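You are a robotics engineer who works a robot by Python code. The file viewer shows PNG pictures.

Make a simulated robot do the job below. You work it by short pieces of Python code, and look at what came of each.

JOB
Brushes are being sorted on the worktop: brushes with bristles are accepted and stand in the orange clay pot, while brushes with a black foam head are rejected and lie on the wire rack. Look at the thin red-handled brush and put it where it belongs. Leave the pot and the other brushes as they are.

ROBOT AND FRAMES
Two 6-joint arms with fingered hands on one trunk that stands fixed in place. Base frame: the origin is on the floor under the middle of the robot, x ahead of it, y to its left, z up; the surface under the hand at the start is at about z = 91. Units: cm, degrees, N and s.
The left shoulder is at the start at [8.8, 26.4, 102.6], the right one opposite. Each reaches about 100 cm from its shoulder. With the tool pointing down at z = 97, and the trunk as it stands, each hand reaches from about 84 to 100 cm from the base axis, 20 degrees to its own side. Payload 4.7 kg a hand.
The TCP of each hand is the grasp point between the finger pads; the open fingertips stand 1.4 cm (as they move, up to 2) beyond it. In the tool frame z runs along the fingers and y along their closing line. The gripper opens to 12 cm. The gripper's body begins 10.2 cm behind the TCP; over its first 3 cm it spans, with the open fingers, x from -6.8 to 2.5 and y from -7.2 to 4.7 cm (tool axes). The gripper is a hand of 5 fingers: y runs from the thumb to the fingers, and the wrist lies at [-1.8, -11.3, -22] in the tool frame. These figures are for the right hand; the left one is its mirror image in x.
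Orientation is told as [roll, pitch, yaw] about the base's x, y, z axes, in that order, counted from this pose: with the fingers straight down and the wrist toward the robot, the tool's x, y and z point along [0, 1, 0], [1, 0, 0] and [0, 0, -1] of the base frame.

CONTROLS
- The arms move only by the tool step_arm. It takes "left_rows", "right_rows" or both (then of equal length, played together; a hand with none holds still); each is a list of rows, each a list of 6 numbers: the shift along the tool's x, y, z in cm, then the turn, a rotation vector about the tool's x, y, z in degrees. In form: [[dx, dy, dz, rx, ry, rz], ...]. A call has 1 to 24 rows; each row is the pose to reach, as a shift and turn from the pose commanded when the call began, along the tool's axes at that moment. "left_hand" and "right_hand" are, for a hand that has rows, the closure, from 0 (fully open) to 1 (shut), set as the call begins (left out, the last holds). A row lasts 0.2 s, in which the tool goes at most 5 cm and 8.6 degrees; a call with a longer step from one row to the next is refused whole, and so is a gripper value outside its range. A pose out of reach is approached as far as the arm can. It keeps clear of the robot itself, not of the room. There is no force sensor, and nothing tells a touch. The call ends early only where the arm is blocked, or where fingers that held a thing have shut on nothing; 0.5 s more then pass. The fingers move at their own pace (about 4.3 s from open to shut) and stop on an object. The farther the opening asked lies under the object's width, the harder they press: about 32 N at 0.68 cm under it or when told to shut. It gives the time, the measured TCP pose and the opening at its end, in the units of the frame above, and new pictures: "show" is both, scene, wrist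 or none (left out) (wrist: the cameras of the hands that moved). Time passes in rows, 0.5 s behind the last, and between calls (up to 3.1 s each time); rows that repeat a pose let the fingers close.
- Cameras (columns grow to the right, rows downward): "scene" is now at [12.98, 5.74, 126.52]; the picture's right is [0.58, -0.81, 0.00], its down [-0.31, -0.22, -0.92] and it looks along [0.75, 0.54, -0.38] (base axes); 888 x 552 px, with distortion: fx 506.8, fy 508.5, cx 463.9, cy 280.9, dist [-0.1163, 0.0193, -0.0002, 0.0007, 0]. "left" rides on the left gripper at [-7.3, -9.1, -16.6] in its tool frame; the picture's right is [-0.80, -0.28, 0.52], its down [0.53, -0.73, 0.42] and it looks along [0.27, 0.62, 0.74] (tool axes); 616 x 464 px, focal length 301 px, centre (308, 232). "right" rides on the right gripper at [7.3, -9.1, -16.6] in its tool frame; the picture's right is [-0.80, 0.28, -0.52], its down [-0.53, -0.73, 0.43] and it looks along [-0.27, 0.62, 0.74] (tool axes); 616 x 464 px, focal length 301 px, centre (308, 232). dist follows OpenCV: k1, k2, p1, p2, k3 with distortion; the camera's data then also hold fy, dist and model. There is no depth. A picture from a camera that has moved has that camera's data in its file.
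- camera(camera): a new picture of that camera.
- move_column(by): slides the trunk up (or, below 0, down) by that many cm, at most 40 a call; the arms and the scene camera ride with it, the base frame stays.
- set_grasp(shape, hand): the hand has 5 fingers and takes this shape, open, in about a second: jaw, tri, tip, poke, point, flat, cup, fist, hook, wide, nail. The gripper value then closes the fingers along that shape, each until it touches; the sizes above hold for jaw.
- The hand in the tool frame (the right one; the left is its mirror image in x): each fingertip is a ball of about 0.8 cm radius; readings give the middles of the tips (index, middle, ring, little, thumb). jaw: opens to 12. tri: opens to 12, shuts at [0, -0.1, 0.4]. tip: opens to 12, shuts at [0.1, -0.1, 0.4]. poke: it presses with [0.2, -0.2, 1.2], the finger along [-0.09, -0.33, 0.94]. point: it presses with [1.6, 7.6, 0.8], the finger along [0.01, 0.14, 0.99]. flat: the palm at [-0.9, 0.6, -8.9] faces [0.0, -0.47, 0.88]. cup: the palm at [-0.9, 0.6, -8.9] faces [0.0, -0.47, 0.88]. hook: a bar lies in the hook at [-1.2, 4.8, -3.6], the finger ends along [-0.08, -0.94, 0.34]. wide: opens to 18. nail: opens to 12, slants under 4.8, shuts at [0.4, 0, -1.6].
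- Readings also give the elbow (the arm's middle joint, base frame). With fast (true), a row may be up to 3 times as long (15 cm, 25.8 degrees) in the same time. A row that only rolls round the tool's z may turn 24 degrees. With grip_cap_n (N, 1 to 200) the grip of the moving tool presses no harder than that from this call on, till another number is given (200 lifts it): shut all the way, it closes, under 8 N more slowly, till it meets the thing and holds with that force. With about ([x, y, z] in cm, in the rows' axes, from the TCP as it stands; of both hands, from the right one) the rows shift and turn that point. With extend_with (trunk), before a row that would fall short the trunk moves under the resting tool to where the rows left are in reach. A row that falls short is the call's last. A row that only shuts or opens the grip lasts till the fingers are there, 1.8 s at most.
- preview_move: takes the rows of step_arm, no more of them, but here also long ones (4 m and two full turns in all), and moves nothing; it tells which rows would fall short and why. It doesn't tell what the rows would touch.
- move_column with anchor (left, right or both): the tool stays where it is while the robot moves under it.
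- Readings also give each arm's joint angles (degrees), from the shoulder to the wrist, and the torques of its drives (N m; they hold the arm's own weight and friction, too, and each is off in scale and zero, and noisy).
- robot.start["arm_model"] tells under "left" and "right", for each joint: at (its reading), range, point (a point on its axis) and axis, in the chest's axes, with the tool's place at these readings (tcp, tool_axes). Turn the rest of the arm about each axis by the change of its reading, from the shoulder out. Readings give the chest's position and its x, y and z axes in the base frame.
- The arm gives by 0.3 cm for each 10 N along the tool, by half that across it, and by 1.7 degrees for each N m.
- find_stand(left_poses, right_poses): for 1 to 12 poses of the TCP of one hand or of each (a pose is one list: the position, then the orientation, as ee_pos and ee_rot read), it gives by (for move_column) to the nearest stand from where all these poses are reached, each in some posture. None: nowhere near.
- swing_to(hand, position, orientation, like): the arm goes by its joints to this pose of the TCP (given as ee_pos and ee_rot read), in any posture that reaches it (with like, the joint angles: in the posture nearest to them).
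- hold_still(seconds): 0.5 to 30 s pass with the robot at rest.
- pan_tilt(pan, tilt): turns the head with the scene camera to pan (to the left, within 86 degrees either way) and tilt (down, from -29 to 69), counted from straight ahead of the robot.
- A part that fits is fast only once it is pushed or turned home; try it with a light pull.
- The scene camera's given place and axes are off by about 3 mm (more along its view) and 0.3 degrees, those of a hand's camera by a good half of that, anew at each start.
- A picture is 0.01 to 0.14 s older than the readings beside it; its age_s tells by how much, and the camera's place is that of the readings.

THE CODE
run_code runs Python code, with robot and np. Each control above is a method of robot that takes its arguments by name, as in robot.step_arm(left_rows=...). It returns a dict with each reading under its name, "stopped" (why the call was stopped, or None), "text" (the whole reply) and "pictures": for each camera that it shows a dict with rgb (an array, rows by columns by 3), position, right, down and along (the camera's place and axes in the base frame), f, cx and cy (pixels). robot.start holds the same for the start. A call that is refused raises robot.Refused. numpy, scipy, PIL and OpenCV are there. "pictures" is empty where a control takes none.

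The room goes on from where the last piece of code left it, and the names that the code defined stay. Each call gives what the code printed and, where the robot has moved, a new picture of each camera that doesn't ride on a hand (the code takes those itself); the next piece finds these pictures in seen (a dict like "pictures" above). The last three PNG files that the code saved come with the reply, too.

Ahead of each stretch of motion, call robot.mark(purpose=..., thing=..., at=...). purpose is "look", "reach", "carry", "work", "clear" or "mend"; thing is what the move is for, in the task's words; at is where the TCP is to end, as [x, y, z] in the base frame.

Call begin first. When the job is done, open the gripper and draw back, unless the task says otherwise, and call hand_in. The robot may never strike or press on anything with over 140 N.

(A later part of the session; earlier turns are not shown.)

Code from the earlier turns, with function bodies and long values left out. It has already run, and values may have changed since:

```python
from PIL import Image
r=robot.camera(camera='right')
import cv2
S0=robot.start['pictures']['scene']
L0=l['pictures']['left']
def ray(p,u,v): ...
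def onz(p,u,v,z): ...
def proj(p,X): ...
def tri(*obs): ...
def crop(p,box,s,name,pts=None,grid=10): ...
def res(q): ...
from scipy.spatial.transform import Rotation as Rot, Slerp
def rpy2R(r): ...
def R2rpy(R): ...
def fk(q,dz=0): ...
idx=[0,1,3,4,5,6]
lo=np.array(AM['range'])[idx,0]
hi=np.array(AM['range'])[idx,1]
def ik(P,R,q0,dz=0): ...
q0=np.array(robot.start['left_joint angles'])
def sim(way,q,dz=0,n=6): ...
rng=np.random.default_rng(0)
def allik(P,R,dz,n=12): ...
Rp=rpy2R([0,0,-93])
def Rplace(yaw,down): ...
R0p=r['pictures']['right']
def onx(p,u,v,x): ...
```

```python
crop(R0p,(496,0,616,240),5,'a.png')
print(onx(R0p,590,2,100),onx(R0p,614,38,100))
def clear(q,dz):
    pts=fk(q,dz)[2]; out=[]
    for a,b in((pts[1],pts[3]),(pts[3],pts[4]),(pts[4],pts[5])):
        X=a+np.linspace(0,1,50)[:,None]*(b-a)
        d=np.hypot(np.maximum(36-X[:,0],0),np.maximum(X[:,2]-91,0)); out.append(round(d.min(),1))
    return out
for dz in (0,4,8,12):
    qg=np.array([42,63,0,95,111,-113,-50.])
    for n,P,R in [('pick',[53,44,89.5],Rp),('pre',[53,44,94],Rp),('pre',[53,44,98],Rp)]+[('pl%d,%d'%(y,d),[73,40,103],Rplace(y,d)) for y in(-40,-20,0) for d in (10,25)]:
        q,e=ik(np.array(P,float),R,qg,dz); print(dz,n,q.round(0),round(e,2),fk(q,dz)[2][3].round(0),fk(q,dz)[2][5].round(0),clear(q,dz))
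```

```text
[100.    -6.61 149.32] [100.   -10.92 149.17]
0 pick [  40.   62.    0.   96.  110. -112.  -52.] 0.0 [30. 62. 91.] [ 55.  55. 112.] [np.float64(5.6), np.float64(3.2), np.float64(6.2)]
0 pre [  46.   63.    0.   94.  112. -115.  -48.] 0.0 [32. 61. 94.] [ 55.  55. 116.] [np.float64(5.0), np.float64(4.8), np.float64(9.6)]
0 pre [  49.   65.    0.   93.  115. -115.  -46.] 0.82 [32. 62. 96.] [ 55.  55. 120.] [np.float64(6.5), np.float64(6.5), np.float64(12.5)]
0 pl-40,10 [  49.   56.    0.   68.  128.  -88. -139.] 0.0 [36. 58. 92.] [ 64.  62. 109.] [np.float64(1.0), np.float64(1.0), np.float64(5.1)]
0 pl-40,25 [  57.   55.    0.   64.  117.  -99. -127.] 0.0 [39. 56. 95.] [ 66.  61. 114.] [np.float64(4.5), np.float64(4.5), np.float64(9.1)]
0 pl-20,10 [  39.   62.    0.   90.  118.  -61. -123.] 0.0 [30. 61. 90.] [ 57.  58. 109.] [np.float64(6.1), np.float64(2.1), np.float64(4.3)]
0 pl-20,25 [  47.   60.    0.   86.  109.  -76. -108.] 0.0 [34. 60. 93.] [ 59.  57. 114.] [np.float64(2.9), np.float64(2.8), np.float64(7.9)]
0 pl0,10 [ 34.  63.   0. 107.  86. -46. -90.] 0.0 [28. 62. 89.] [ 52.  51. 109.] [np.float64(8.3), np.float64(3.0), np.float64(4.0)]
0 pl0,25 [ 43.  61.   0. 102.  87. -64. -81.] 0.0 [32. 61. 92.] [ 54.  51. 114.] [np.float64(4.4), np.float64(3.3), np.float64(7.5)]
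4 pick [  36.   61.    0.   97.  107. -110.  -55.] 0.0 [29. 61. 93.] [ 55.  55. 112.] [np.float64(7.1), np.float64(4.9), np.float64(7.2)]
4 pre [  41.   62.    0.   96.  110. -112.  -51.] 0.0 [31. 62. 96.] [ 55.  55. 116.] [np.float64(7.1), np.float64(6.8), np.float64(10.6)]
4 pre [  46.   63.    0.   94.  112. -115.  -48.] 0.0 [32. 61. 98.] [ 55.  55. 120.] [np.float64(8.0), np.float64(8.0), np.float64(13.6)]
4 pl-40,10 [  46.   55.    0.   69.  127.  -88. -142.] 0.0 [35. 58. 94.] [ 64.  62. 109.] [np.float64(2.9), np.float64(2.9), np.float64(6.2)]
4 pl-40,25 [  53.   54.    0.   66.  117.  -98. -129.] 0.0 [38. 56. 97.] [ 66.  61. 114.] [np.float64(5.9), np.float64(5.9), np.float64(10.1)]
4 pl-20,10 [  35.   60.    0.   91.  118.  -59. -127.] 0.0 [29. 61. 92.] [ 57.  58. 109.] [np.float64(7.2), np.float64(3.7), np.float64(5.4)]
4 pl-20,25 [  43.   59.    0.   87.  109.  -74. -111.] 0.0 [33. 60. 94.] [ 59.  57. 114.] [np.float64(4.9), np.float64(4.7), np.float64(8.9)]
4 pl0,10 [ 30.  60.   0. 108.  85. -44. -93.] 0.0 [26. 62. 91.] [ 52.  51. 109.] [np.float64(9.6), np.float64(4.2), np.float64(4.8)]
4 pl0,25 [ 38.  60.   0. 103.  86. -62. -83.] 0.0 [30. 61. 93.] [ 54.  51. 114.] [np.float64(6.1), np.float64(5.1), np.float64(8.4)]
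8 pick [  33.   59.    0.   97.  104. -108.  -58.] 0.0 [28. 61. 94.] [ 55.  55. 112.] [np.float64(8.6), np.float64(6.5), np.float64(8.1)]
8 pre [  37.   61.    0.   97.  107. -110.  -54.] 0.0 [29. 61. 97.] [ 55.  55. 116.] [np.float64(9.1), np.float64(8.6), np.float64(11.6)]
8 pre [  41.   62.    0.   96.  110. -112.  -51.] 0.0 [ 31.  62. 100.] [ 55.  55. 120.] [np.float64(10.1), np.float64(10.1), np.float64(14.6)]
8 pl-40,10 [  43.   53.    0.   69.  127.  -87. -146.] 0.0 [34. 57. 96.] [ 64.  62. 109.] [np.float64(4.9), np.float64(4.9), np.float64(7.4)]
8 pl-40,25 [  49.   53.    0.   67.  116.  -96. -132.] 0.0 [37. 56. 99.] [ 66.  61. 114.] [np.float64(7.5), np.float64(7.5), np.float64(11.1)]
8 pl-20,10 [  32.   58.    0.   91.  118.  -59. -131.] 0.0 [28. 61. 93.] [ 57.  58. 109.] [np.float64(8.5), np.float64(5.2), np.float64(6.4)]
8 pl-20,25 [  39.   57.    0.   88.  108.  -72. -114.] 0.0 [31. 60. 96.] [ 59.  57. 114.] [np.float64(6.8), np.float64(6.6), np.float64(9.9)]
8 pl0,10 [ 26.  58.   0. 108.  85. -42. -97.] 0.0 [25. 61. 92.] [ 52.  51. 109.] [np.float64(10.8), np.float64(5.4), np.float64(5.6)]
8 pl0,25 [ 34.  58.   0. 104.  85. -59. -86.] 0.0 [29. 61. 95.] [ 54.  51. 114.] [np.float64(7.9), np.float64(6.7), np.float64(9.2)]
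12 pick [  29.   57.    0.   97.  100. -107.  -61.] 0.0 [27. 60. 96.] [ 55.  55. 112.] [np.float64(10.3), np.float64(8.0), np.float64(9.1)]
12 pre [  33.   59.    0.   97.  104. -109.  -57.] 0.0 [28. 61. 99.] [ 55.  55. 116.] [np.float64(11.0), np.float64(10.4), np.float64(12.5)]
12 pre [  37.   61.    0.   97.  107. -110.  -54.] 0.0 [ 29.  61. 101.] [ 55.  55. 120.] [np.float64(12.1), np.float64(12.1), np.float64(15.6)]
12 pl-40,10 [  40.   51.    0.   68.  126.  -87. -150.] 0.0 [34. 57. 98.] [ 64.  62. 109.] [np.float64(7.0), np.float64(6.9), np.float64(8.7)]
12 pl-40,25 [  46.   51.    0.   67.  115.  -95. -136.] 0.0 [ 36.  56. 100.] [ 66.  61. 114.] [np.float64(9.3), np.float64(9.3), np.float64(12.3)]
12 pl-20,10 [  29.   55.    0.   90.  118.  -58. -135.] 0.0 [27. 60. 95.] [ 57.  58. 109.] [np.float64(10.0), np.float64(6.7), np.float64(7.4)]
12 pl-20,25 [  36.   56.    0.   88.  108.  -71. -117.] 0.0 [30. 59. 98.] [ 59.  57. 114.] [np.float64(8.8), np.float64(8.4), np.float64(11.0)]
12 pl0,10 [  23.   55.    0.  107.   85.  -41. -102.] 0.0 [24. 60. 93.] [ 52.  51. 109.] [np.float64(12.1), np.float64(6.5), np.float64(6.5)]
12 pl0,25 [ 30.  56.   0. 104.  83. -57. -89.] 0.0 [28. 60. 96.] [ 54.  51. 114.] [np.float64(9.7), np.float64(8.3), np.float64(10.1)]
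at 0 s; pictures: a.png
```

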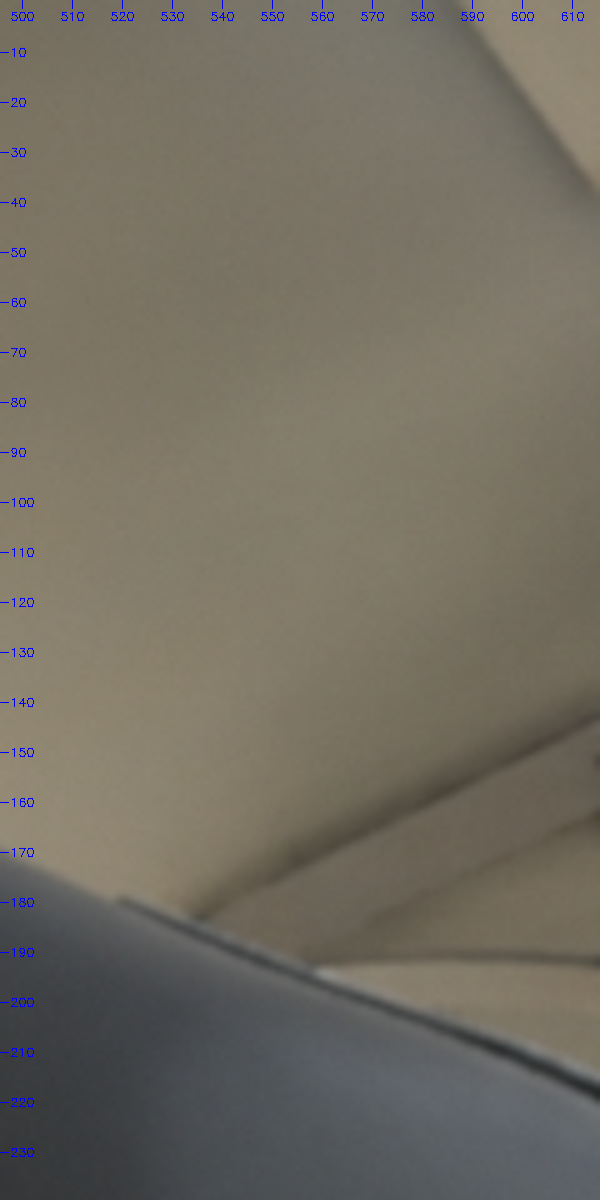

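```python
AM=robot.start['arm_model']['right']
def handcam(P,R,side):
    s=1 if side=='right' else -1
    return dict(position=np.array(P)+R@np.array([7.3*s,-9.1,-16.6]),right=R@np.array([-.8038,.2783*s,-.5257*s]),down=R@np.array([-.5313*s,-.7334,.4242]),along=R@np.array([-.2675*s,.6203,.7373]),f=301.1,cx=308,cy=232)
for P,rp in [([62,2,118],[0,-20,0]),([62,2,116],[0,-20,30]),([62,4,116],[0,-15,45]),([62,4,114],[0,-10,50])]:
    q,e=ik(np.array(P,float),rpy2R(rp),robot.start['right_joint angles'],0)
    c=handcam(np.array(P)+[0,0,18],rpy2R(rp),'right')
    print(P,rp,q.round(0),round(e,2),fk(q)[2][3],fk(q)[2][5],clear(q,0),proj(c,[[53,44,91],[72,40,100],[72,40,120]]).round(0).tolist())
sim([([70.84,2.03,130.6],rpy2R([0,0,0])),([62,4,115],rpy2R([0,-15,45]))],robot.start['right_joint angles'],0)
AM=robot.start['arm_model']['left']
dz=18
for n,P,R in [('pick',[53,44,89.5],Rp),('pre',[53,44,98],Rp)]+[('pl%d,%d'%(y,d),[73,40,103],Rplace(y,d)) for y in(-20,-5) for d in (10,25)]:
    q,e=ik(np.array(P,float),R,qg,dz); print(dz,n,q.round(0),round(e,2),fk(q,dz)[2][3].round(0),fk(q,dz)[2][5].round(0),clear(q,dz))
sim([([39.26,52.37,138.77],rpy2R([0,0,0])),([53,44,98],Rp)],q0,18,n=10)
sim([([39.26,52.37,138.77],rpy2R([0,0,0])),([47,47,120],rpy2R([0,0,-46])),([53,44,98],Rp)],q0,18,n=5)
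```

```text
[62, 2, 118] [0, -20, 0] [  83.  -19.    0.  105.  -35. -115.    7.] 8.76 [43.98 -2.67 95.17] [ 43.76   4.02 127.24] [np.float64(4.2), np.float64(4.2), np.float64(14.4)] [[-505.0, 445.0], [-129.0, 249.0], [-154.0, 103.0]]
[62, 2, 116] [0, -20, 30] [  83.    8.    0.  104.   34. -115.   21.] 4.52 [ 51.38 -19.83  99.96] [ 50.36 -10.92 131.48] [np.float64(9.0), np.float64(9.0), np.float64(19.2)] [[-118.0, 256.0], [72.0, 211.0], [103.0, 114.0]]
[62, 4, 116] [0, -15, 45] [  87.    8.    0.   97.   46. -115.   16.] 2.07 [ 51.51 -19.65 102.46] [ 52.94 -10.06 133.76] [np.float64(11.5), np.float64(11.5), np.float64(21.5)] [[15.0, 223.0], [153.0, 209.0], [190.0, 129.0]]
[62, 4, 114] [0, -10, 50] [  86.    8.    0.   93.   50. -115.   12.] 2.69 [ 51.51 -19.78 101.93] [ 55.5   -9.93 132.92] [np.float64(10.9), np.float64(10.9), np.float64(20.7)] [[60.0, 194.0], [185.0, 189.0], [225.0, 110.0]]
[ 69.   2. 128.] [ 117.    8.    0.   43.   18. -115.   22.] 1.99 elb [ 45. -13. 124.] wr [ 59.  -1. 150.]
[ 68.   3. 125.] [ 110.    8.    0.   55.   24. -115.   20.] 3.66 elb [ 48. -14. 119.] wr [ 59.  -2. 147.]
[ 66.   3. 123.] [ 102.    8.    0.   69.   30. -115.   20.] 4.34 elb [ 50. -16. 114.] wr [ 58.  -5. 143.]
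[ 65.   3. 120.] [  95.    9.    0.   81.   36. -115.   19.] 4.09 elb [ 51. -18. 109.] wr [ 56.  -7. 139.]
[ 63.   4. 118.] [  90.    8.    0.   91.   41. -115.   18.] 3.26 elb [ 51. -19. 105.] wr [ 54.  -9. 136.]
[ 62.   4. 115.] [  85.    8.    0.   98.   45. -115.   16.] 2.13 elb [ 51. -20. 101.] wr [ 53. -10. 133.]

18 pick [  25.   53.    0.   95.   94. -106.  -66.] 0.0 [26. 59. 98.] [ 55.  55. 112.] [np.float64(12.8), np.float64(10.1), np.float64(10.5)]
18 pre [  31.   58.    0.   97.  102. -108.  -59.] 0.0 [ 28.  61. 103.] [ 55.  55. 120.] [np.float64(15.0), np.float64(14.8), np.float64(17.0)]
18 pl-20,10 [  25.   52.    0.   88.  117.  -59. -141.] 0.0 [26. 59. 98.] [ 57.  58. 109.] [np.float64(12.3), np.float64(8.8), np.float64(9.1)]
18 pl-20,25 [  31.   52.    0.   87.  107.  -70. -123.] 0.0 [ 29.  58. 100.] [ 59.  57. 114.] [np.float64(11.7), np.float64(11.1), np.float64(12.6)]
18 pl-5,10 [  20.   51.    0.  101.   97.  -42. -121.] 0.0 [23. 59. 96.] [ 53.  53. 109.] [np.float64(14.1), np.float64(8.4), np.float64(8.4)]
18 pl-5,25 [  26.   53.    0.   99.   90.  -57. -103.] 0.0 [26. 59. 99.] [ 55.  53. 114.] [np.float64(12.4), np.float64(10.8), np.float64(11.7)]
[ 41.  52. 135.] [ 47. 110.   0. 104. 114. -94.  19.] 1.65 elb [  9.  66. 137.] wr [ 31.  54. 158.]
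[ 42.  51. 131.] [ 40. 110.   0. 105. 117. -87.  10.] 2.61 elb [  9.  66. 136.] wr [ 34.  55. 154.]
[ 43.  50. 127.] [ 32. 110.   0. 106. 121. -79.  -2.] 2.88 elb [ 10.  66. 136.] wr [ 37.  56. 150.]
[ 45.  49. 122.] [ 23. 110.   0. 107. 126. -72. -14.] 2.41 elb [ 10.  66. 136.] wr [ 40.  56. 146.]
[ 46.  48. 118.] [ 15. 110.   0. 108. 130. -65. -27.] 1.2 elb [ 10.  66. 135.] wr [ 41.  57. 141.]
[ 48.  47. 114.] [ 19.  98.   0. 109. 124. -72. -31.] 0.0 elb [ 13.  68. 128.] wr [ 43.  58. 136.]
[ 49.  47. 110.] [ 25.  85.   0. 107. 116. -84. -35.] 0.0 elb [ 18.  68. 119.] wr [ 46.  58. 132.]
[ 50.  46. 106.] [ 28.  75.   0. 105. 112. -92. -41.] 0.0 elb [ 22.  66. 113.] wr [ 49.  57. 128.]
[ 52.  45. 102.] [  30.   66.    0.  101.  107. -100.  -50.] 0.0 elb [ 25.  64. 108.] wr [ 52.  56. 124.]
[53. 44. 98.] [  31.   58.    0.   97.  102. -108.  -59.] 0.0 elb [ 28.  61. 103.] wr [ 55.  55. 120.]

[ 41.  51. 135.] [ 48. 110.   0. 104. 114. -94.  19.] 1.33 elb [  9.  66. 137.] wr [ 31.  54. 158.]
[ 42.  50. 131.] [ 41. 110.   0. 106. 117. -87.  10.] 2.01 elb [  9.  66. 136.] wr [ 34.  55. 155.]
[ 44.  49. 128.] [ 33. 110.   0. 107. 121. -79.  -0.] 2.04 elb [ 10.  66. 136.] wr [ 37.  55. 151.]
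[ 45.  48. 124.] [ 25. 110.   0. 108. 125. -72. -12.] 1.41 elb [ 10.  66. 136.] wr [ 39.  56. 146.]
[ 47.  47. 120.] [ 18. 110.   0. 109. 130. -65. -25.] 0.11 elb [ 10.  66. 135.] wr [ 41.  56. 142.]

[ 48.  46. 116.] [ 26.  93.   0. 109. 119. -79. -25.] 0.0 elb [ 15.  68. 125.] wr [ 43.  57. 138.]
[ 49.  46. 111.] [ 28.  83.   0. 107. 115. -86. -32.] 0.0 elb [ 19.  68. 118.] wr [ 46.  57. 133.]
[ 51.  45. 107.] [ 29.  74.   0. 105. 111. -93. -40.] 0.0 elb [ 22.  66. 113.] wr [ 49.  57. 129.]
[ 52.  45. 102.] [  30.   66.    0.  101.  107. -101.  -49.] 0.0 elb [ 25.  64. 108.] wr [ 52.  56. 124.]
[53. 44. 98.] [  31.   58.    0.   97.  102. -108.  -59.] 0.0 elb [ 28.  61. 103.] wr [ 55.  55. 120.]
at 0 s; pictures: none, as the robot has not moved
```

```python
AM=robot.start['arm_model']['right']
qr0=np.array(robot.start['right_joint angles'])
for q in ([95,8,0,75,45,-108,20],[92,10,0,80,55,-105,15],[90,12,0,88,55,-105,15],[92,14,0,88,58,-108,10]):
    P,R,pts=fk(np.array(q,float))
    c=handcam(P+[0,0,18],R,'right')
    print(q,P,R2rpy(R),'elb',pts[3],'wr',pts[5],'fing',P+R@[0,8.6,0],proj(c,[[53,44,91],[72,40,100],[72,40,120]]).round(0).tolist())
for t in np.linspace(0,1,6):
    P,R,pts=fk(qr0+(np.array(q)-qr0)*t); print(P,P+R@[0,8.6,0],P+R@[-6.8,8,-2])
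AM=robot.start['arm_model']['left']
q1,e=ik(np.array([53,44,99.]),Rp,qg,18)
for t in np.linspace(0,1,9):
    P,R,pts=fk(q0+(q1-q0)*t,18); print(P,R2rpy(R))
```

```text
[95, 8, 0, 75, 45, -108, 20] [ 68.05   8.15 119.94] [ 11.92 -12.34  37.89] elb [ 50.9  -17.48 108.63] wr [ 59.6   -6.4  138.21] fing [ 74.68  13.31 121.78] [[20.0, 308.0], [147.0, 264.0], [155.0, 185.0]]
[92, 10, 0, 80, 55, -105, 15] [ 65.73   7.74 119.95] [ 10.95 -17.11  49.36] elb [ 51.43 -19.57 106.87] wr [ 59.1   -9.1  136.96] fing [ 71.09  13.97 122.48] [[63.0, 297.0], [180.0, 272.0], [203.0, 198.0]]
[90, 12, 0, 88, 55, -105, 15] [ 64.56   5.61 120.81] [  6.46 -21.83  50.72] elb [ 51.73 -21.44 105.82] wr [ 56.08 -11.47 136.73] fing [ 69.61  11.79 124.01] [[34.0, 294.0], [160.0, 274.0], [191.0, 200.0]]
[92, 14, 0, 88, 58, -108, 10] [ 63.37   3.72 122.06] [  0.15 -20.14  56.78] elb [ 51.7  -22.4  107.75] wr [ 54.92 -12.53 138.83] fing [ 67.79  10.48 125.02] [[43.0, 256.0], [163.0, 254.0], [202.0, 186.0]]
[ 70.45   1.82 130.9 ] [ 79.05   1.82 130.93] [ 78.45  -4.98 132.92]
[ 71.01   3.13 129.8 ] [ 79.43   4.81 130.29] [ 80.11  -2.1  131.84]
[ 70.56   3.97 128.49] [ 78.44   7.22 129.6 ] [ 80.38   0.5  130.87]
[ 69.11   4.34 126.84] [ 76.12   8.98 128.63] [ 79.24   2.7  129.83]
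[ 66.69   4.25 124.73] [ 72.54  10.07 127.17] [ 76.69   4.45 128.5 ]
[ 63.37   3.72 122.06] [ 67.79  10.48 125.02] [ 72.8    5.71 126.67]
[ 38.76  51.93 139.09] [ 0.19 -0.14  0.01]
[ 41.63  52.37 134.88] [  2.25   4.1  -11.53]
[ 44.28  52.5  130.35] [  2.8    7.6  -23.31]
[ 46.67  52.28 125.51] [  2.19   9.96 -35.36]
[ 48.74  51.64 120.42] [  0.89  10.87 -47.54]
[ 50.46  50.52 115.13] [ -0.52  10.2  -59.61]
[ 51.77  48.9  109.73] [ -1.46   7.99 -71.3 ]
[ 52.62  46.73 104.32] [ -1.41   4.47 -82.44]
[53. 44. 99.] [ -0.  -0. -93.]
at 0 s; pictures: none, as the robot has not moved
```

```python
print(proj(R0p,[[52,-22,91],[52,-22,100],[58,-22,91],[45,-22,91]]))
AM=robot.start['arm_model']['right']
for q in ([100,12,0,80,52,-110,10],[98,12,0,82,54,-110,12],[96,12,0,84,55,-110,12]):
    P,R,pts=fk(np.array(q,float))
    c=handcam(P+[0,0,18],R,'right')
    print(q,P,R2rpy(R),'elb',pts[3],'wr',pts[5],[(P+R@v+[0,0,18]).round(0) for v in ([-6.8,8,-2],[-6.8,4.7,-10.2])],proj(c,[[53,44,91],[72,40,100],[72,40,120]]).round(0).tolist())
AM=robot.start['arm_model']['left']
```

```text
[[259.95 561.56]
 [289.77 589.48]
 [274.41 507.8 ]
 [239.61 637.14]]
[100, 12, 0, 80, 52, -110, 10] [ 63.36   6.08 126.7 ] [ -1.63 -18.26  53.18] elb [ 50.49 -19.16 113.2 ] wr [ 53.68  -8.76 144.1 ] [array([ 73.,   8., 149.]), array([ 69.,   3., 156.])] [[18.0, 268.0], [145.0, 261.0], [182.0, 198.0]]
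[98, 12, 0, 82, 54, -110, 12] [ 62.92   6.02 125.27] [  0.75 -18.03  53.22] elb [ 50.84 -19.61 111.74] wr [ 54.04  -9.31 142.68] [array([ 73.,   8., 148.]), array([ 69.,   3., 154.])] [[38.0, 271.0], [159.0, 262.0], [194.0, 198.0]]
[96, 12, 0, 84, 55, -110, 12] [ 62.87   5.67 123.83] [  1.13 -17.99  54.07] elb [ 51.14 -20.07 110.27] wr [ 54.35  -9.86 141.24] [array([ 73.,   7., 146.]), array([ 69.,   3., 153.])] [[45.0, 266.0], [165.0, 258.0], [201.0, 193.0]]
at 0 s; pictures: none, as the robot has not moved
```

```python
robot.mark(purpose="look",thing="shelf above the right hand",at=[39.26,52.37,120.77])
o=robot.pan_tilt(pan=5,tilt=5)
S1=o['pictures']['scene']; print(o['text'])
```

```text
clock: 1.4
left_ee_pos: [39.23, 52.37, 120.75]
left_ee_rot: [-0.2, 0.1, 0.0]
left_gripper_width: 11.95
left_shape: jaw
left_fingertips: [[-0.71, 6.83, 0.39], [1.37, 6.8, 0.44], [3.34, 6.91, 0.02], [5.05, 6.66, -2.23], [0.06, -6.86, 0.32]]
left_joint angles: [54.8, 110.8, 0.0, 103.6, 110.9, -101.5, 27.7]
left_joint torques: [6.37, 13.93, -0.21, -4.02, -0.73, 1.36, 0.08]
left_elbow: [8.46, 66.08, 119.38]
right_ee_pos: [70.84, 2.05, 130.56]
right_ee_rot: [0.0, 0.1, 0.0]
right_gripper_width: 11.96
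right_shape: jaw
right_fingertips: [[0.76, 6.78, 0.36], [-1.33, 6.81, 0.53], [-3.29, 6.96, 0.05], [-5.12, 6.71, -2.18], [0.03, -6.9, 0.24]]
right_joint angles: [121.9, 8.8, 0.0, 33.8, 13.9, -114.8, 25.1]
right_joint torques: [24.27, 14.2, 1.28, 3.51, -0.51, 1.51, 0.12]
right_elbow: [43.19, -12.27, 127.12]
trunk travel left (down, up): [-49.4, 44.6]
chest position: [0.33, 0.2, 101.7]
chest axes: [[1.0, 0.0, -0.0035], [0.0, 1.0, -0.0026], [0.0035, 0.0026, 1.0]]
head pan, tilt: [4.9, 5.0]
at 1 s; pictures: scene
```

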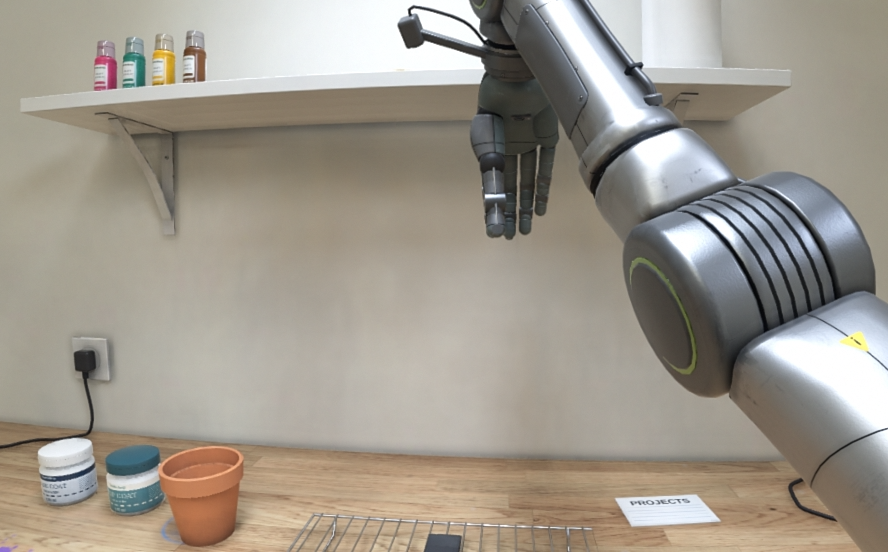

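```python
print(S1['position'])
w=onz(S1,450,456,90.7);print('wall',w)
b=onx(S1,420,121,w[0]);print('shelf back',b)
for u,v in((420,83),(22,112),(790,86)):print(onz(S1,u,v,b[2]))
crop(S1,(150,435,260,552),8,'a.png',proj(S1,[[71.77+4.97*np.cos(a),40.02+4.97*np.sin(a),100.18] for a in np.linspace(0,6.28,24)]))
```

```text
[ 14.6    1.13 129.32]
wall [98.79 10.77 90.7 ]
shelf back [ 98.79  15.76 148.04]
[ 77.62  12.09 148.04]
[ 78.6   73.18 148.04]
[ 78.6  -33.91 148.04]
at 1 s; pictures: a.png
```

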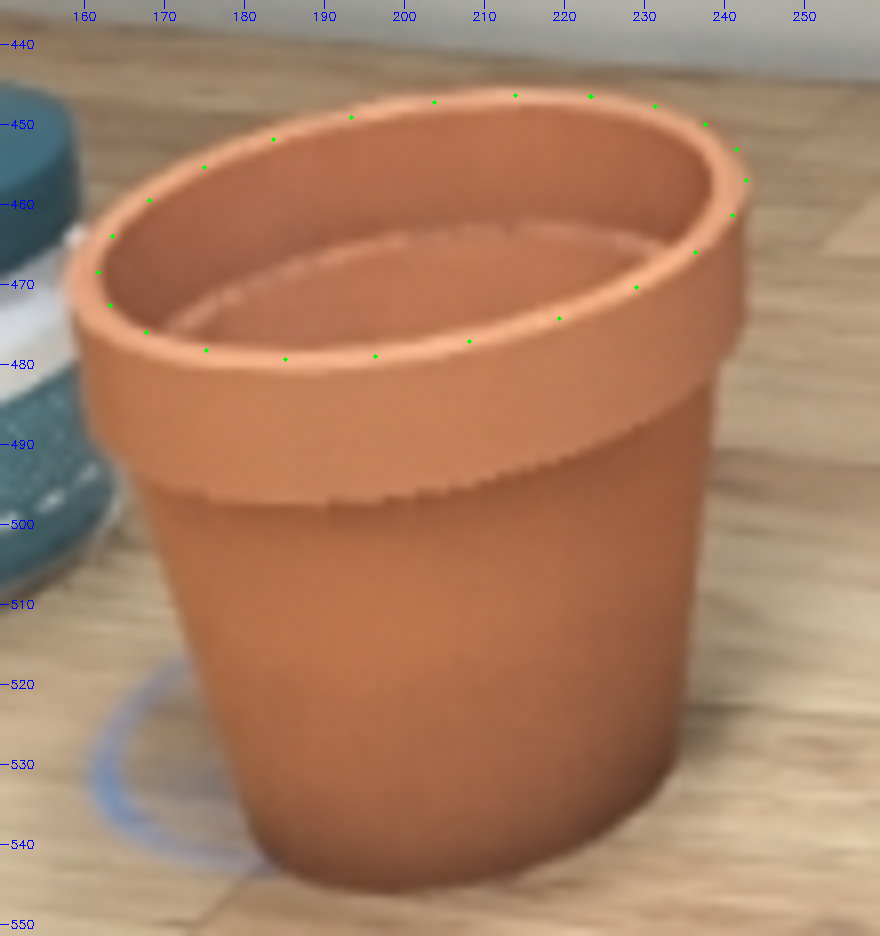

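```python
cmd={'left':(np.array([39.25,52.37,120.76]),rpy2R([0,0,0])),'right':(np.array([70.84,2.04,130.58]),rpy2R([0,0,0]))}
def mkrows(side,poses):
    P0,Rc=cmd[side]
    return [[float(x) for x in np.r_[Rc.T@(np.array(P)-P0),Rot.from_matrix(Rc.T@R).as_rotvec(degrees=True)]] for P,R in poses]
def steps(side,poses):
    a=[cmd[side]]+list(poses)
    return max(np.linalg.norm(np.array(p[0])-q[0]) for p,q in zip(a[:-1],a[1:])),max(np.degrees(Rot.from_matrix(p[1].T@q[1]).magnitude()) for p,q in zip(a[:-1],a[1:]))
def ease(n,k=.6):
    t=np.linspace(0,1,n+1)[1:]; return (1-k)*t+k*(3*t*t-2*t**3)
def line(A,B,n,k=.6):
    sl=Slerp([0,1],Rot.from_matrix([A[1],B[1]]))
    return [(np.array(A[0])*(1-t)+np.array(B[0])*t,sl(min(t,1)).as_matrix()) for t in ease(n,k)]
def rep(o,side='left'):
    print('stopped',o['stopped']);
    for k in ('clock',side+'_ee_pos',side+'_ee_rot',side+'_gripper_width',side+'_fingertips',side+'_joint angles',side+'_joint torques',side+'_elbow','chest position'): print(k,o.get(k))
def go(side,poses,hand=None,**kw):
    a={side+'_rows':mkrows(side,poses)}
    if hand is not None:a[side+'_hand']=hand
    o=robot.step_arm(**a,**kw); cmd[side]=(np.array(poses[-1][0],float),poses[-1][1]); rep(o,side); return o
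def jpath(side,qa,P,R,dz,n,k=.6):
    global AM
    AM=robot.start['arm_model'][side]
    qa=np.array(qa,float); return qa
AM=robot.start['arm_model']['right']
qa=np.array(o['right_joint angles']);qb=np.array([99,12,0,81,53,-109,11.])
Pa,Ra,_=fk(qa); off=cmd['right'][0]-Pa
poses=[(fk(qa+(qb-qa)*t)[0]+off,fk(qa+(qb-qa)*t)[1]) for t in ease(10)]
poses=[(P,Rot.from_matrix(R).as_matrix()) for P,R in poses]
AM=robot.start['arm_model']['left']
print(steps('right',poses))
pv=robot.preview_move(right_rows=mkrows('right',poses)); print(pv)
```

```text
(np.float64(1.561057900360735), np.float64(7.300337095908544))
{'stopped': None, 'text': 'every row is in reach\nright fingertips at the last pose, as now bent (base frame): [[66.9, 12.3, 128.0], [68.5, 11.1, 127.9], [70.0, 9.8, 128.4], [70.9, 8.0, 130.4], [59.7, 1.4, 123.6]]', 'every row is in reach': '', 'right fingertips at the last pose, as now bent (base frame)': [[66.9, 12.3, 128.0], [68.5, 11.1, 127.9], [70.0, 9.8, 128.4], [70.9, 8.0, 130.4], [59.7, 1.4, 123.6]], 'pictures': {}}
at 1 s; pictures: scene
```

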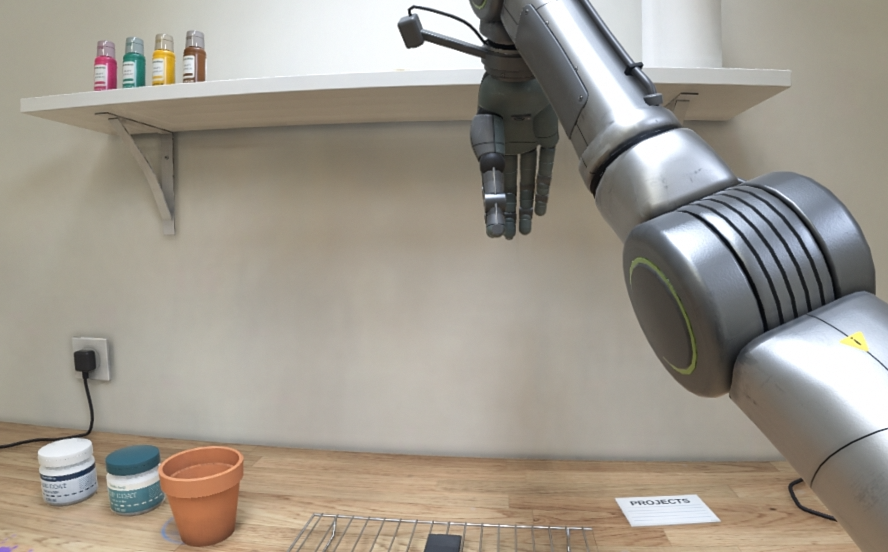

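```python
robot.mark(purpose="clear",thing="right hand out from under the shelf, before the trunk rises",at=[float(x) for x in poses[-1][0].round(1)])
o=go('right',poses)
if o['stopped'] is None and o['right_ee_pos'][0]<65:
    robot.mark(purpose="reach",thing="thin red-handled brush",at=[53,44,96])
    o=robot.move_column(by=18); rep(o); rep(o,'right')
    for s_ in cmd: cmd[s_]=(cmd[s_][0]+[0,0,18],cmd[s_][1])
    o=robot.pan_tilt(pan=40,tilt=36); S2=o['pictures']['scene']
```

```text
stopped None
clock 4.7
right_ee_pos [63.51, 6.49, 126.26]
right_ee_rot [-0.4, -19.3, 53.2]
right_gripper_width 11.98
right_fingertips [[0.76, 6.78, 0.36], [-1.33, 6.81, 0.53], [-3.29, 6.96, 0.05], [-5.12, 6.71, -2.18], [0.03, -6.9, 0.24]]
right_joint angles [99.1, 12.3, 0.0, 81.6, 53.2, -109.2, 11.4]
right_joint torques [25.44, 11.41, 1.4, -0.56, -0.26, 1.95, 0.18]
right_elbow [50.84, -19.41, 112.49]
chest position [0.34, 0.17, 101.7]
stopped None
clock 7.6
left_ee_pos [39.13, 52.22, 138.81]
left_ee_rot [-0.1, 0.1, 0.1]
left_gripper_width 11.95
left_fingertips [[-0.71, 6.83, 0.39], [1.37, 6.8, 0.44], [3.34, 6.91, 0.02], [5.05, 6.66, -2.23], [0.06, -6.86, 0.32]]
left_joint angles [54.9, 110.9, 0.0, 103.7, 110.9, -101.5, 27.8]
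left_joint torques [5.04, 13.1, 0.12, -4.13, -0.78, 1.24, -0.01]
left_elbow [8.63, 66.02, 137.34]
chest position [0.46, 0.23, 119.76]
stopped None
clock 7.6
right_ee_pos [63.36, 6.39, 144.21]
right_ee_rot [-0.5, -19.3, 53.3]
right_gripper_width 11.98
right_fingertips [[0.76, 6.78, 0.36], [-1.33, 6.81, 0.53], [-3.29, 6.96, 0.05], [-5.12, 6.71, -2.18], [0.03, -6.9, 0.24]]
right_joint angles [98.9, 12.2, 0.0, 82.0, 53.2, -109.3, 11.6]
right_joint torques [25.58, 10.05, 1.0, -0.56, -0.43, 2.07, 0.09]
right_elbow [50.86, -19.37, 130.5]
chest position [0.46, 0.23, 119.76]
at 9 s; pictures: scene
```

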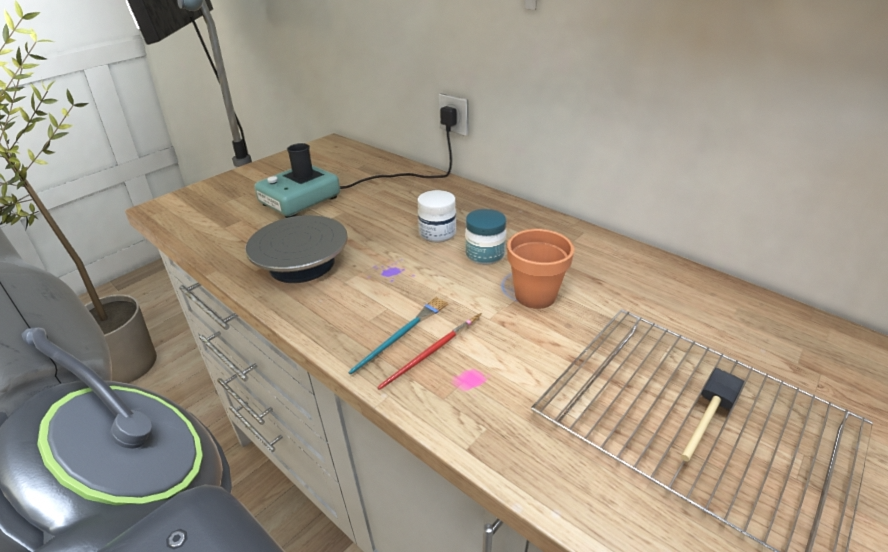

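```python
R1=robot.camera(camera='right')['pictures']['right']; L1=robot.camera(camera='left')['pictures']['left']
o=robot.set_grasp(shape='nail',hand='left'); print(o['text'])
B=np.array([[61.45,43.54,91.19],[58.51,43.74,91.2],[55.25,43.9,91.18],[40.44,44.71,90.9]])
rim=[[71.77+4.97*np.cos(a),40.02+4.97*np.sin(a),100.18] for a in np.linspace(0,6.28,24)]
crop(R1,(0,220,200,320),7,'a.png',proj(R1,np.r_[B,rim]))
print(proj(L1,np.r_[B,rim[:1]]))
crop(L1,(360,170,490,360),6,'b.png',proj(L1,np.r_[B,rim]))
crop(S2,(340,220,590,400),6,'c.png',proj(S2,np.r_[B,rim]))
```

```text
clock: 9.9
left_ee_pos: [39.24, 52.31, 138.77]
left_ee_rot: [-0.1, 0.1, 0.1]
left_gripper_width: 11.61
left_shape: nail
left_fingertips: [[-0.1, 6.25, 0.54], [1.02, -0.37, -5.39], [3.0, -0.91, -6.06], [4.24, -1.06, -6.83], [0.01, -6.89, 0.2]]
left_joint angles: [54.9, 110.8, 0.0, 103.7, 110.9, -101.6, 27.9]
left_joint torques: [6.78, 13.22, 0.29, -3.48, -0.71, 1.33, 0.08]
left_elbow: [8.63, 66.02, 137.34]
right_ee_pos: [63.45, 6.59, 144.27]
right_ee_rot: [-0.4, -19.3, 53.2]
right_gripper_width: 11.98
right_shape: jaw
right_fingertips: [[0.76, 6.78, 0.36], [-1.33, 6.81, 0.53], [-3.29, 6.96, 0.05], [-5.12, 6.71, -2.18], [0.03, -6.9, 0.24]]
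right_joint angles: [99.0, 12.3, 0.0, 81.8, 53.3, -109.3, 11.5]
right_joint torques: [25.26, 10.78, 0.89, 0.01, -0.35, 2.02, 0.1]
right_elbow: [50.94, -19.29, 130.71]
trunk travel left (down, up): [-67.4, 26.6]
chest position: [0.5, 0.27, 119.76]
chest axes: [[1.0, 0.0, -0.0035], [0.0, 1.0, -0.0024], [0.0035, 0.0024, 1.0]]
head pan, tilt: [40.0, 35.9]
[[426.   247.86]
 [432.3  258.81]
 [440.01 271.58]
 [481.76 341.69]
 [395.56 172.98]]
at 10 s; pictures: scene, a.png, b.png, c.png
```

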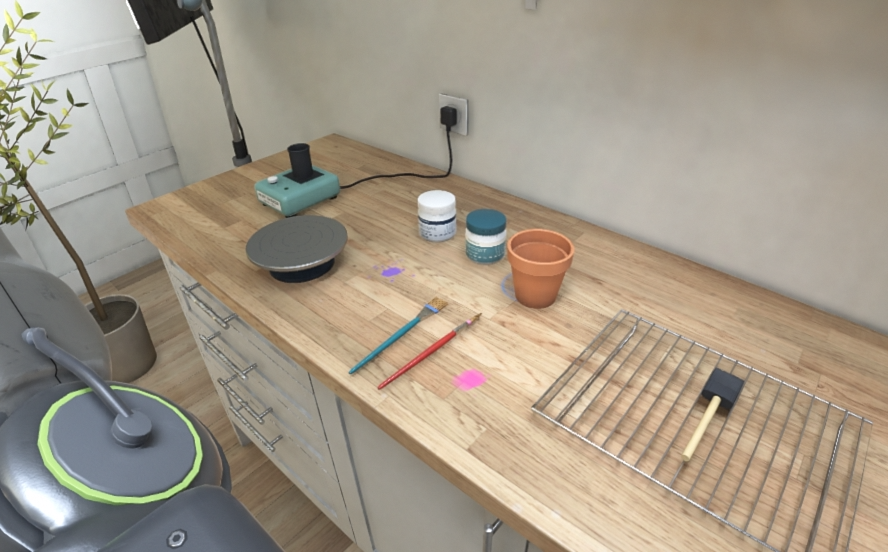

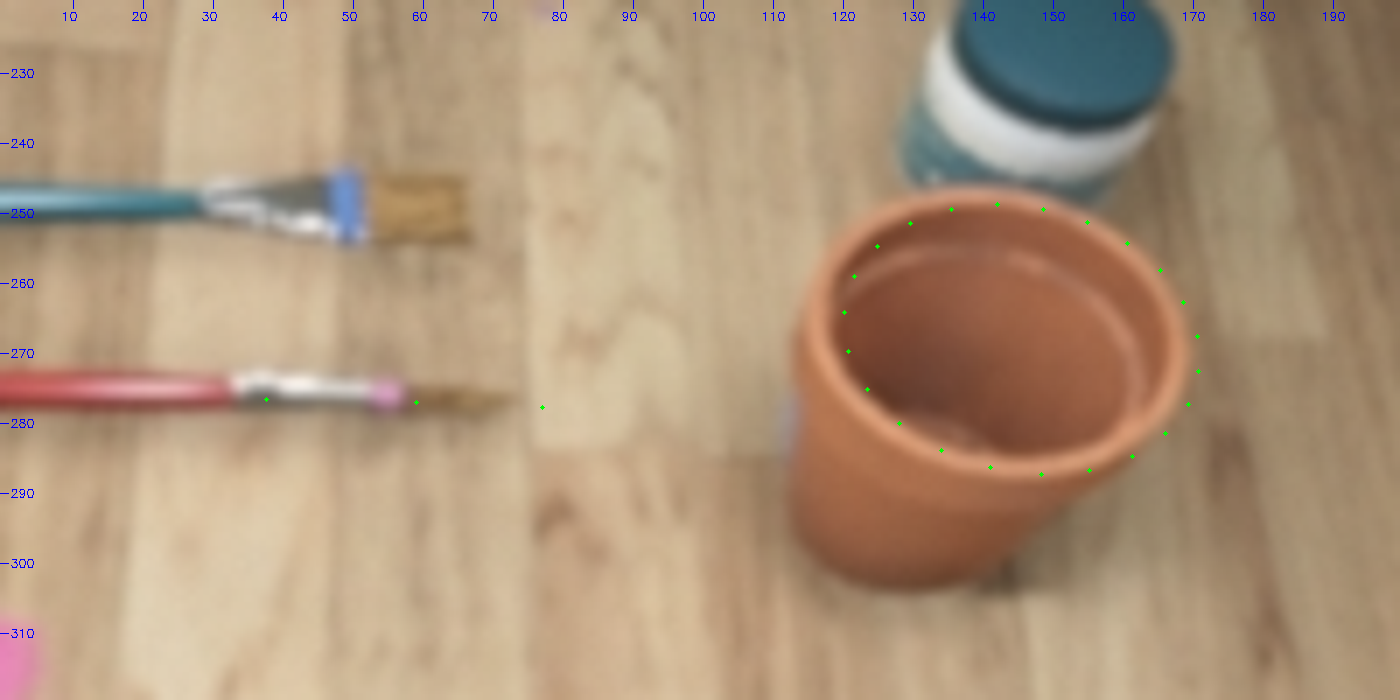

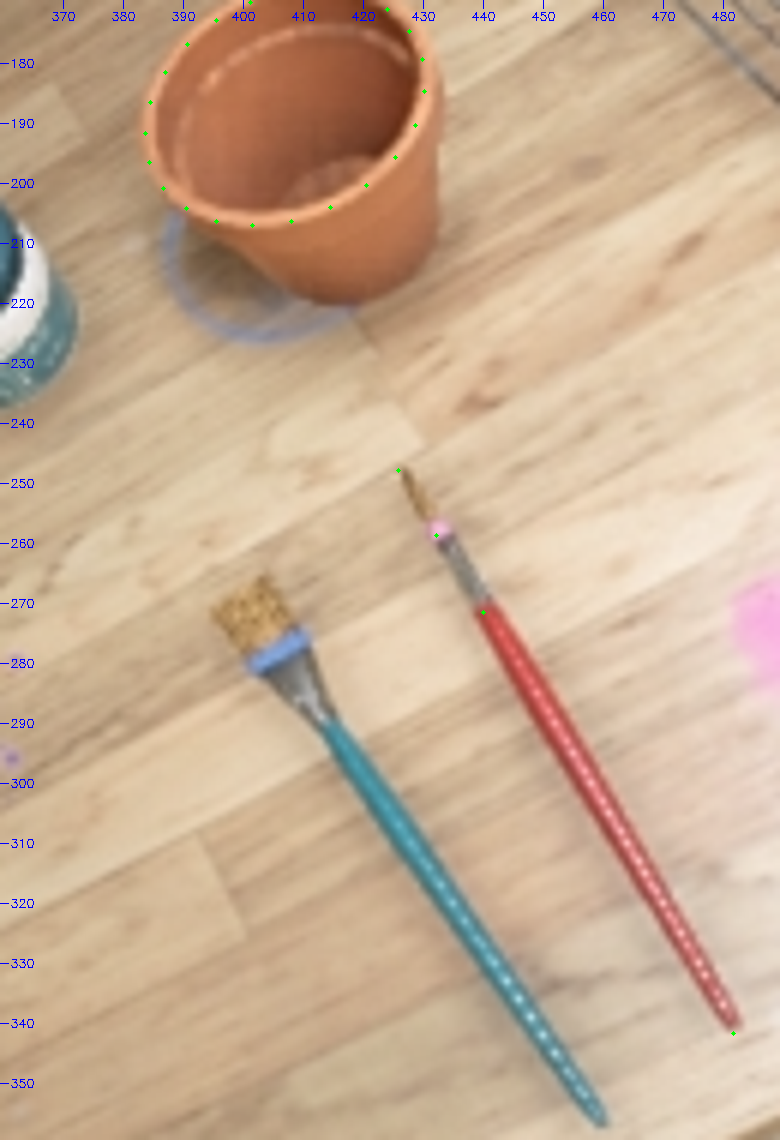

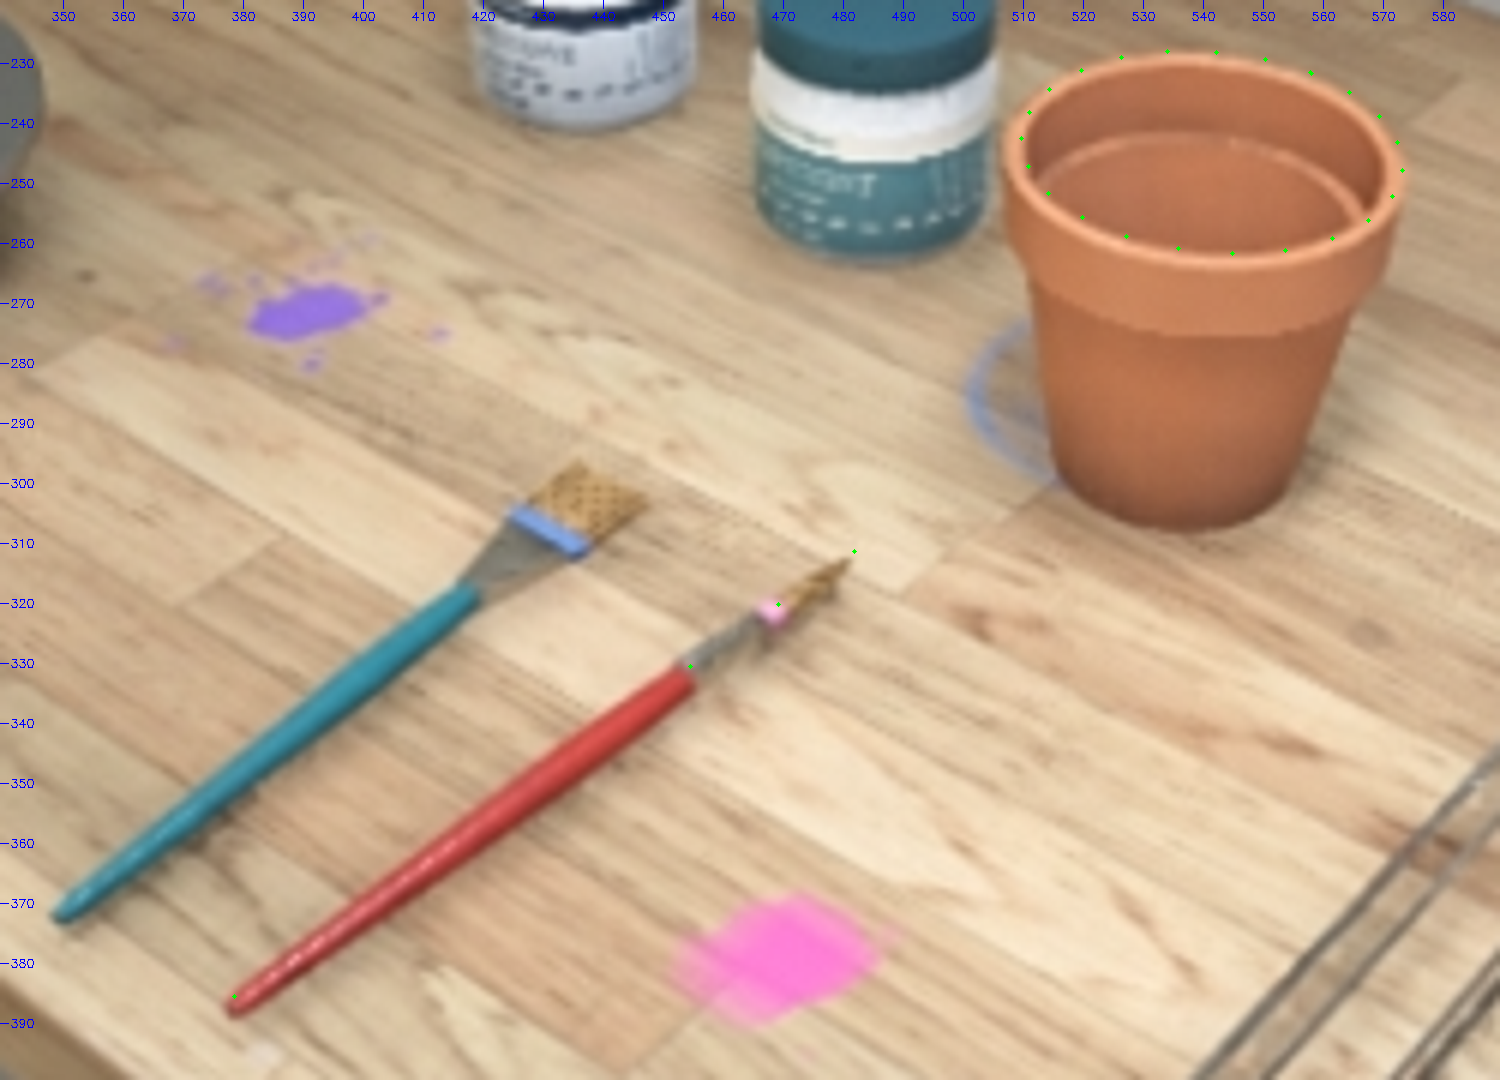

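```python
qa=np.array(o['left_joint angles'])
Ph=np.array([53.2,43.9,95.5])
qb,e=ik(Ph+[0,0,3],Rp,qg,18)
offa=cmd['left'][0]-fk(qa,18)[0]
poses=[]
for t in ease(19,.7):
    P,R,_=fk(qa+(qb-qa)*t,18); poses.append((P+offa*(1-t)-np.array([0,0,3])*t**3,Rot.from_matrix(R).as_matrix()))
poses[-1]=(Ph,Rp)
print(steps('left',poses))
pv=robot.preview_move(left_rows=mkrows('left',poses)); print(pv['text'])
if 'every row is in reach' in pv['text']:
    robot.mark(purpose="reach",thing="thin red-handled brush",at=[53.2,43.9,95.5])
    o=go('left',poses,hand=0.81,show='both')
    L2=o['pictures']['left']; S3=o['pictures']['scene']
    Image.fromarray(L2['rgb']).resize((1232,928),Image.BICUBIC).save('a.png')
```

```text
(np.float64(3.4142215487149326), np.float64(6.812696336796113))
every row is in reach
left fingertips at the last pose, as now bent (base frame): [[52.7, 37.5, 95.2], [54.1, 44.1, 101.2], [56.1, 44.5, 101.7], [57.4, 44.6, 102.5], [53.4, 50.7, 95.5]]
stopped None
clock 15.0
left_ee_pos [53.06, 43.74, 95.63]
left_ee_rot [-0.4, 0.0, -92.9]
left_gripper_width 2.33
left_fingertips [[-0.22, 1.99, -1.54], [0.99, -0.47, -5.49], [2.98, -0.87, -6.49], [4.3, -0.91, -7.46], [-0.3, -2.07, -1.73]]
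left_joint angles [29.2, 56.8, 0.0, 98.2, 100.6, -106.9, -59.3]
left_joint torques [17.77, 19.27, -0.22, 4.14, 1.11, 0.84, 0.12]
left_elbow [27.09, 60.94, 101.88]
chest position [0.52, 0.31, 119.78]
at 15 s; pictures: scene, a.png
```

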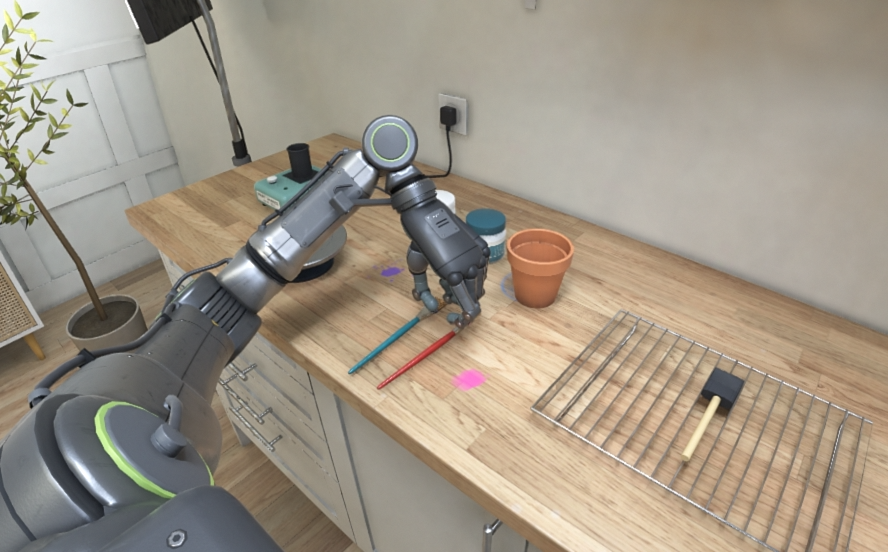

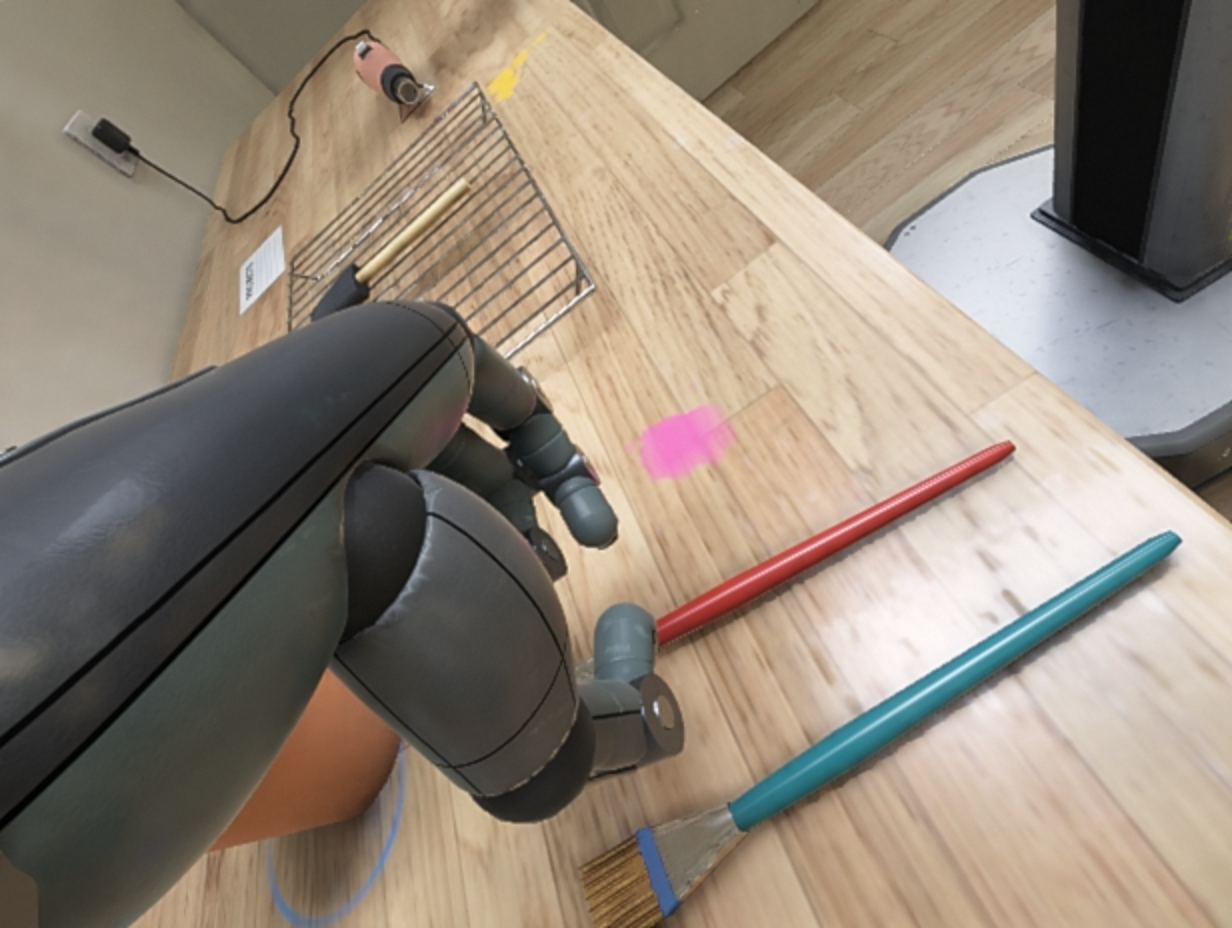

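```python
def ortho(p,z,xr=(36,70),yr=(28,58),res=.04):
    xs=np.arange(*xr,res);ys=np.arange(*yr,res)[::-1]
    X,Y=np.meshgrid(xs,ys);D=np.stack([X,Y,np.full_like(X,z)],-1)-np.array(p['position'])
    a=D@p['right']/(D@p['along']);b=D@p['down']/(D@p['along'])
    d=p.get('dist',np.zeros(5));r2=a*a+b*b;k=1+d[0]*r2+d[1]*r2*r2
    u=(a*k+2*d[2]*a*b+d[3]*(r2+2*a*a))*p['f']+p['cx'];v=(b*k+d[2]*(r2+2*b*b)+2*d[3]*a*b)*p.get('fy',p['f'])+p['cy']
    return cv2.remap(p['rgb'],u.astype('f4'),v.astype('f4'),cv2.INTER_CUBIC),X,Y
ims=[ortho(p,90.7)[0] for p in (L0,L2,S2,L1)]
Image.fromarray(np.vstack([np.hstack(ims[:2]),np.hstack(ims[2:])])).save('a.png')
crop(L2,(280,190,610,464),4,'b.png',proj(L2,B),grid=20)
print(L2['position'])
obs={'end':[(S0,322.3,424.3),(L0,470,319.6),(S2,378.2,387.6),(L1,481.6,340.3),(L2,506,222.8)],
'tealend':[(S0,288.8,409.3),(L0,440.8,341.3),(S2,349.5,372),(L1,459.8,356.6),(L2,588.5,269)],
'tealferr':[(S0,372.5,355.8),(L0,386.5,259.5),(S2,417.7,318.6),(L1,414.2,290.6),(L2,368.5,408)],
'tealblue':[(S0,388,346.3),(L0,377.3,245.8),(S2,431,308),(L1,406,278.2),(L2,329,435.5),(R1,49,249)],
'ferr':[(S0,414,366.5),(L0,419,233.8),(S2,453.7,332.2),(L1,440.3,270.4),(R1,32.8,275.2)],
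'pink':[(S0,430.8,356.2),(L0,410.1,219.2),(S2,468.2,321.4),(L1,432.6,257.6),(R1,54.7,275.8)],
'tip':[(S0,445.2,347.9),(L0,403,206.8),(S2,481.2,312.6),(L1,426.5,247.2),(R1,73,276.5)]}
for n,ob in obs.items(): print(n,*tri(*ob), tri(*[x for x in ob if x[0]['f']<400])[0])
```

```text
[ 46.32  53.14 112.19]
end [40.36 44.55 90.96] [0.13, 0.17, 0.21, 0.29, 0.24] [40.43 44.64 91.66]
tealend [39.39 49.28 91.44] [0.11, 0.17, 0.16, 0.26, 0.22] [39.45 49.29 92.15]
tealferr [54.13 50.37 91.04] [0.16, 0.26, 0.28, 0.2, 0.26] [53.69 50.32 92.44]
tealblue [57.22 50.59 91.18] [0.22, 0.27, 0.27, 0.32, 0.14, 0.41] [57.05 50.54 91.8 ]
ferr [54.91 43.78 91.51] [0.18, 0.28, 0.26, 0.38, 0.43] [54.77 43.74 92.22]
pink [58.16 43.62 91.55] [0.19, 0.25, 0.23, 0.38, 0.4] [58.   43.58 92.2 ]
tip [61.05 43.43 91.53] [0.19, 0.27, 0.21, 0.28, 0.37] [60.86 43.4  92.15]
at 15 s; pictures: a.png, b.png
```

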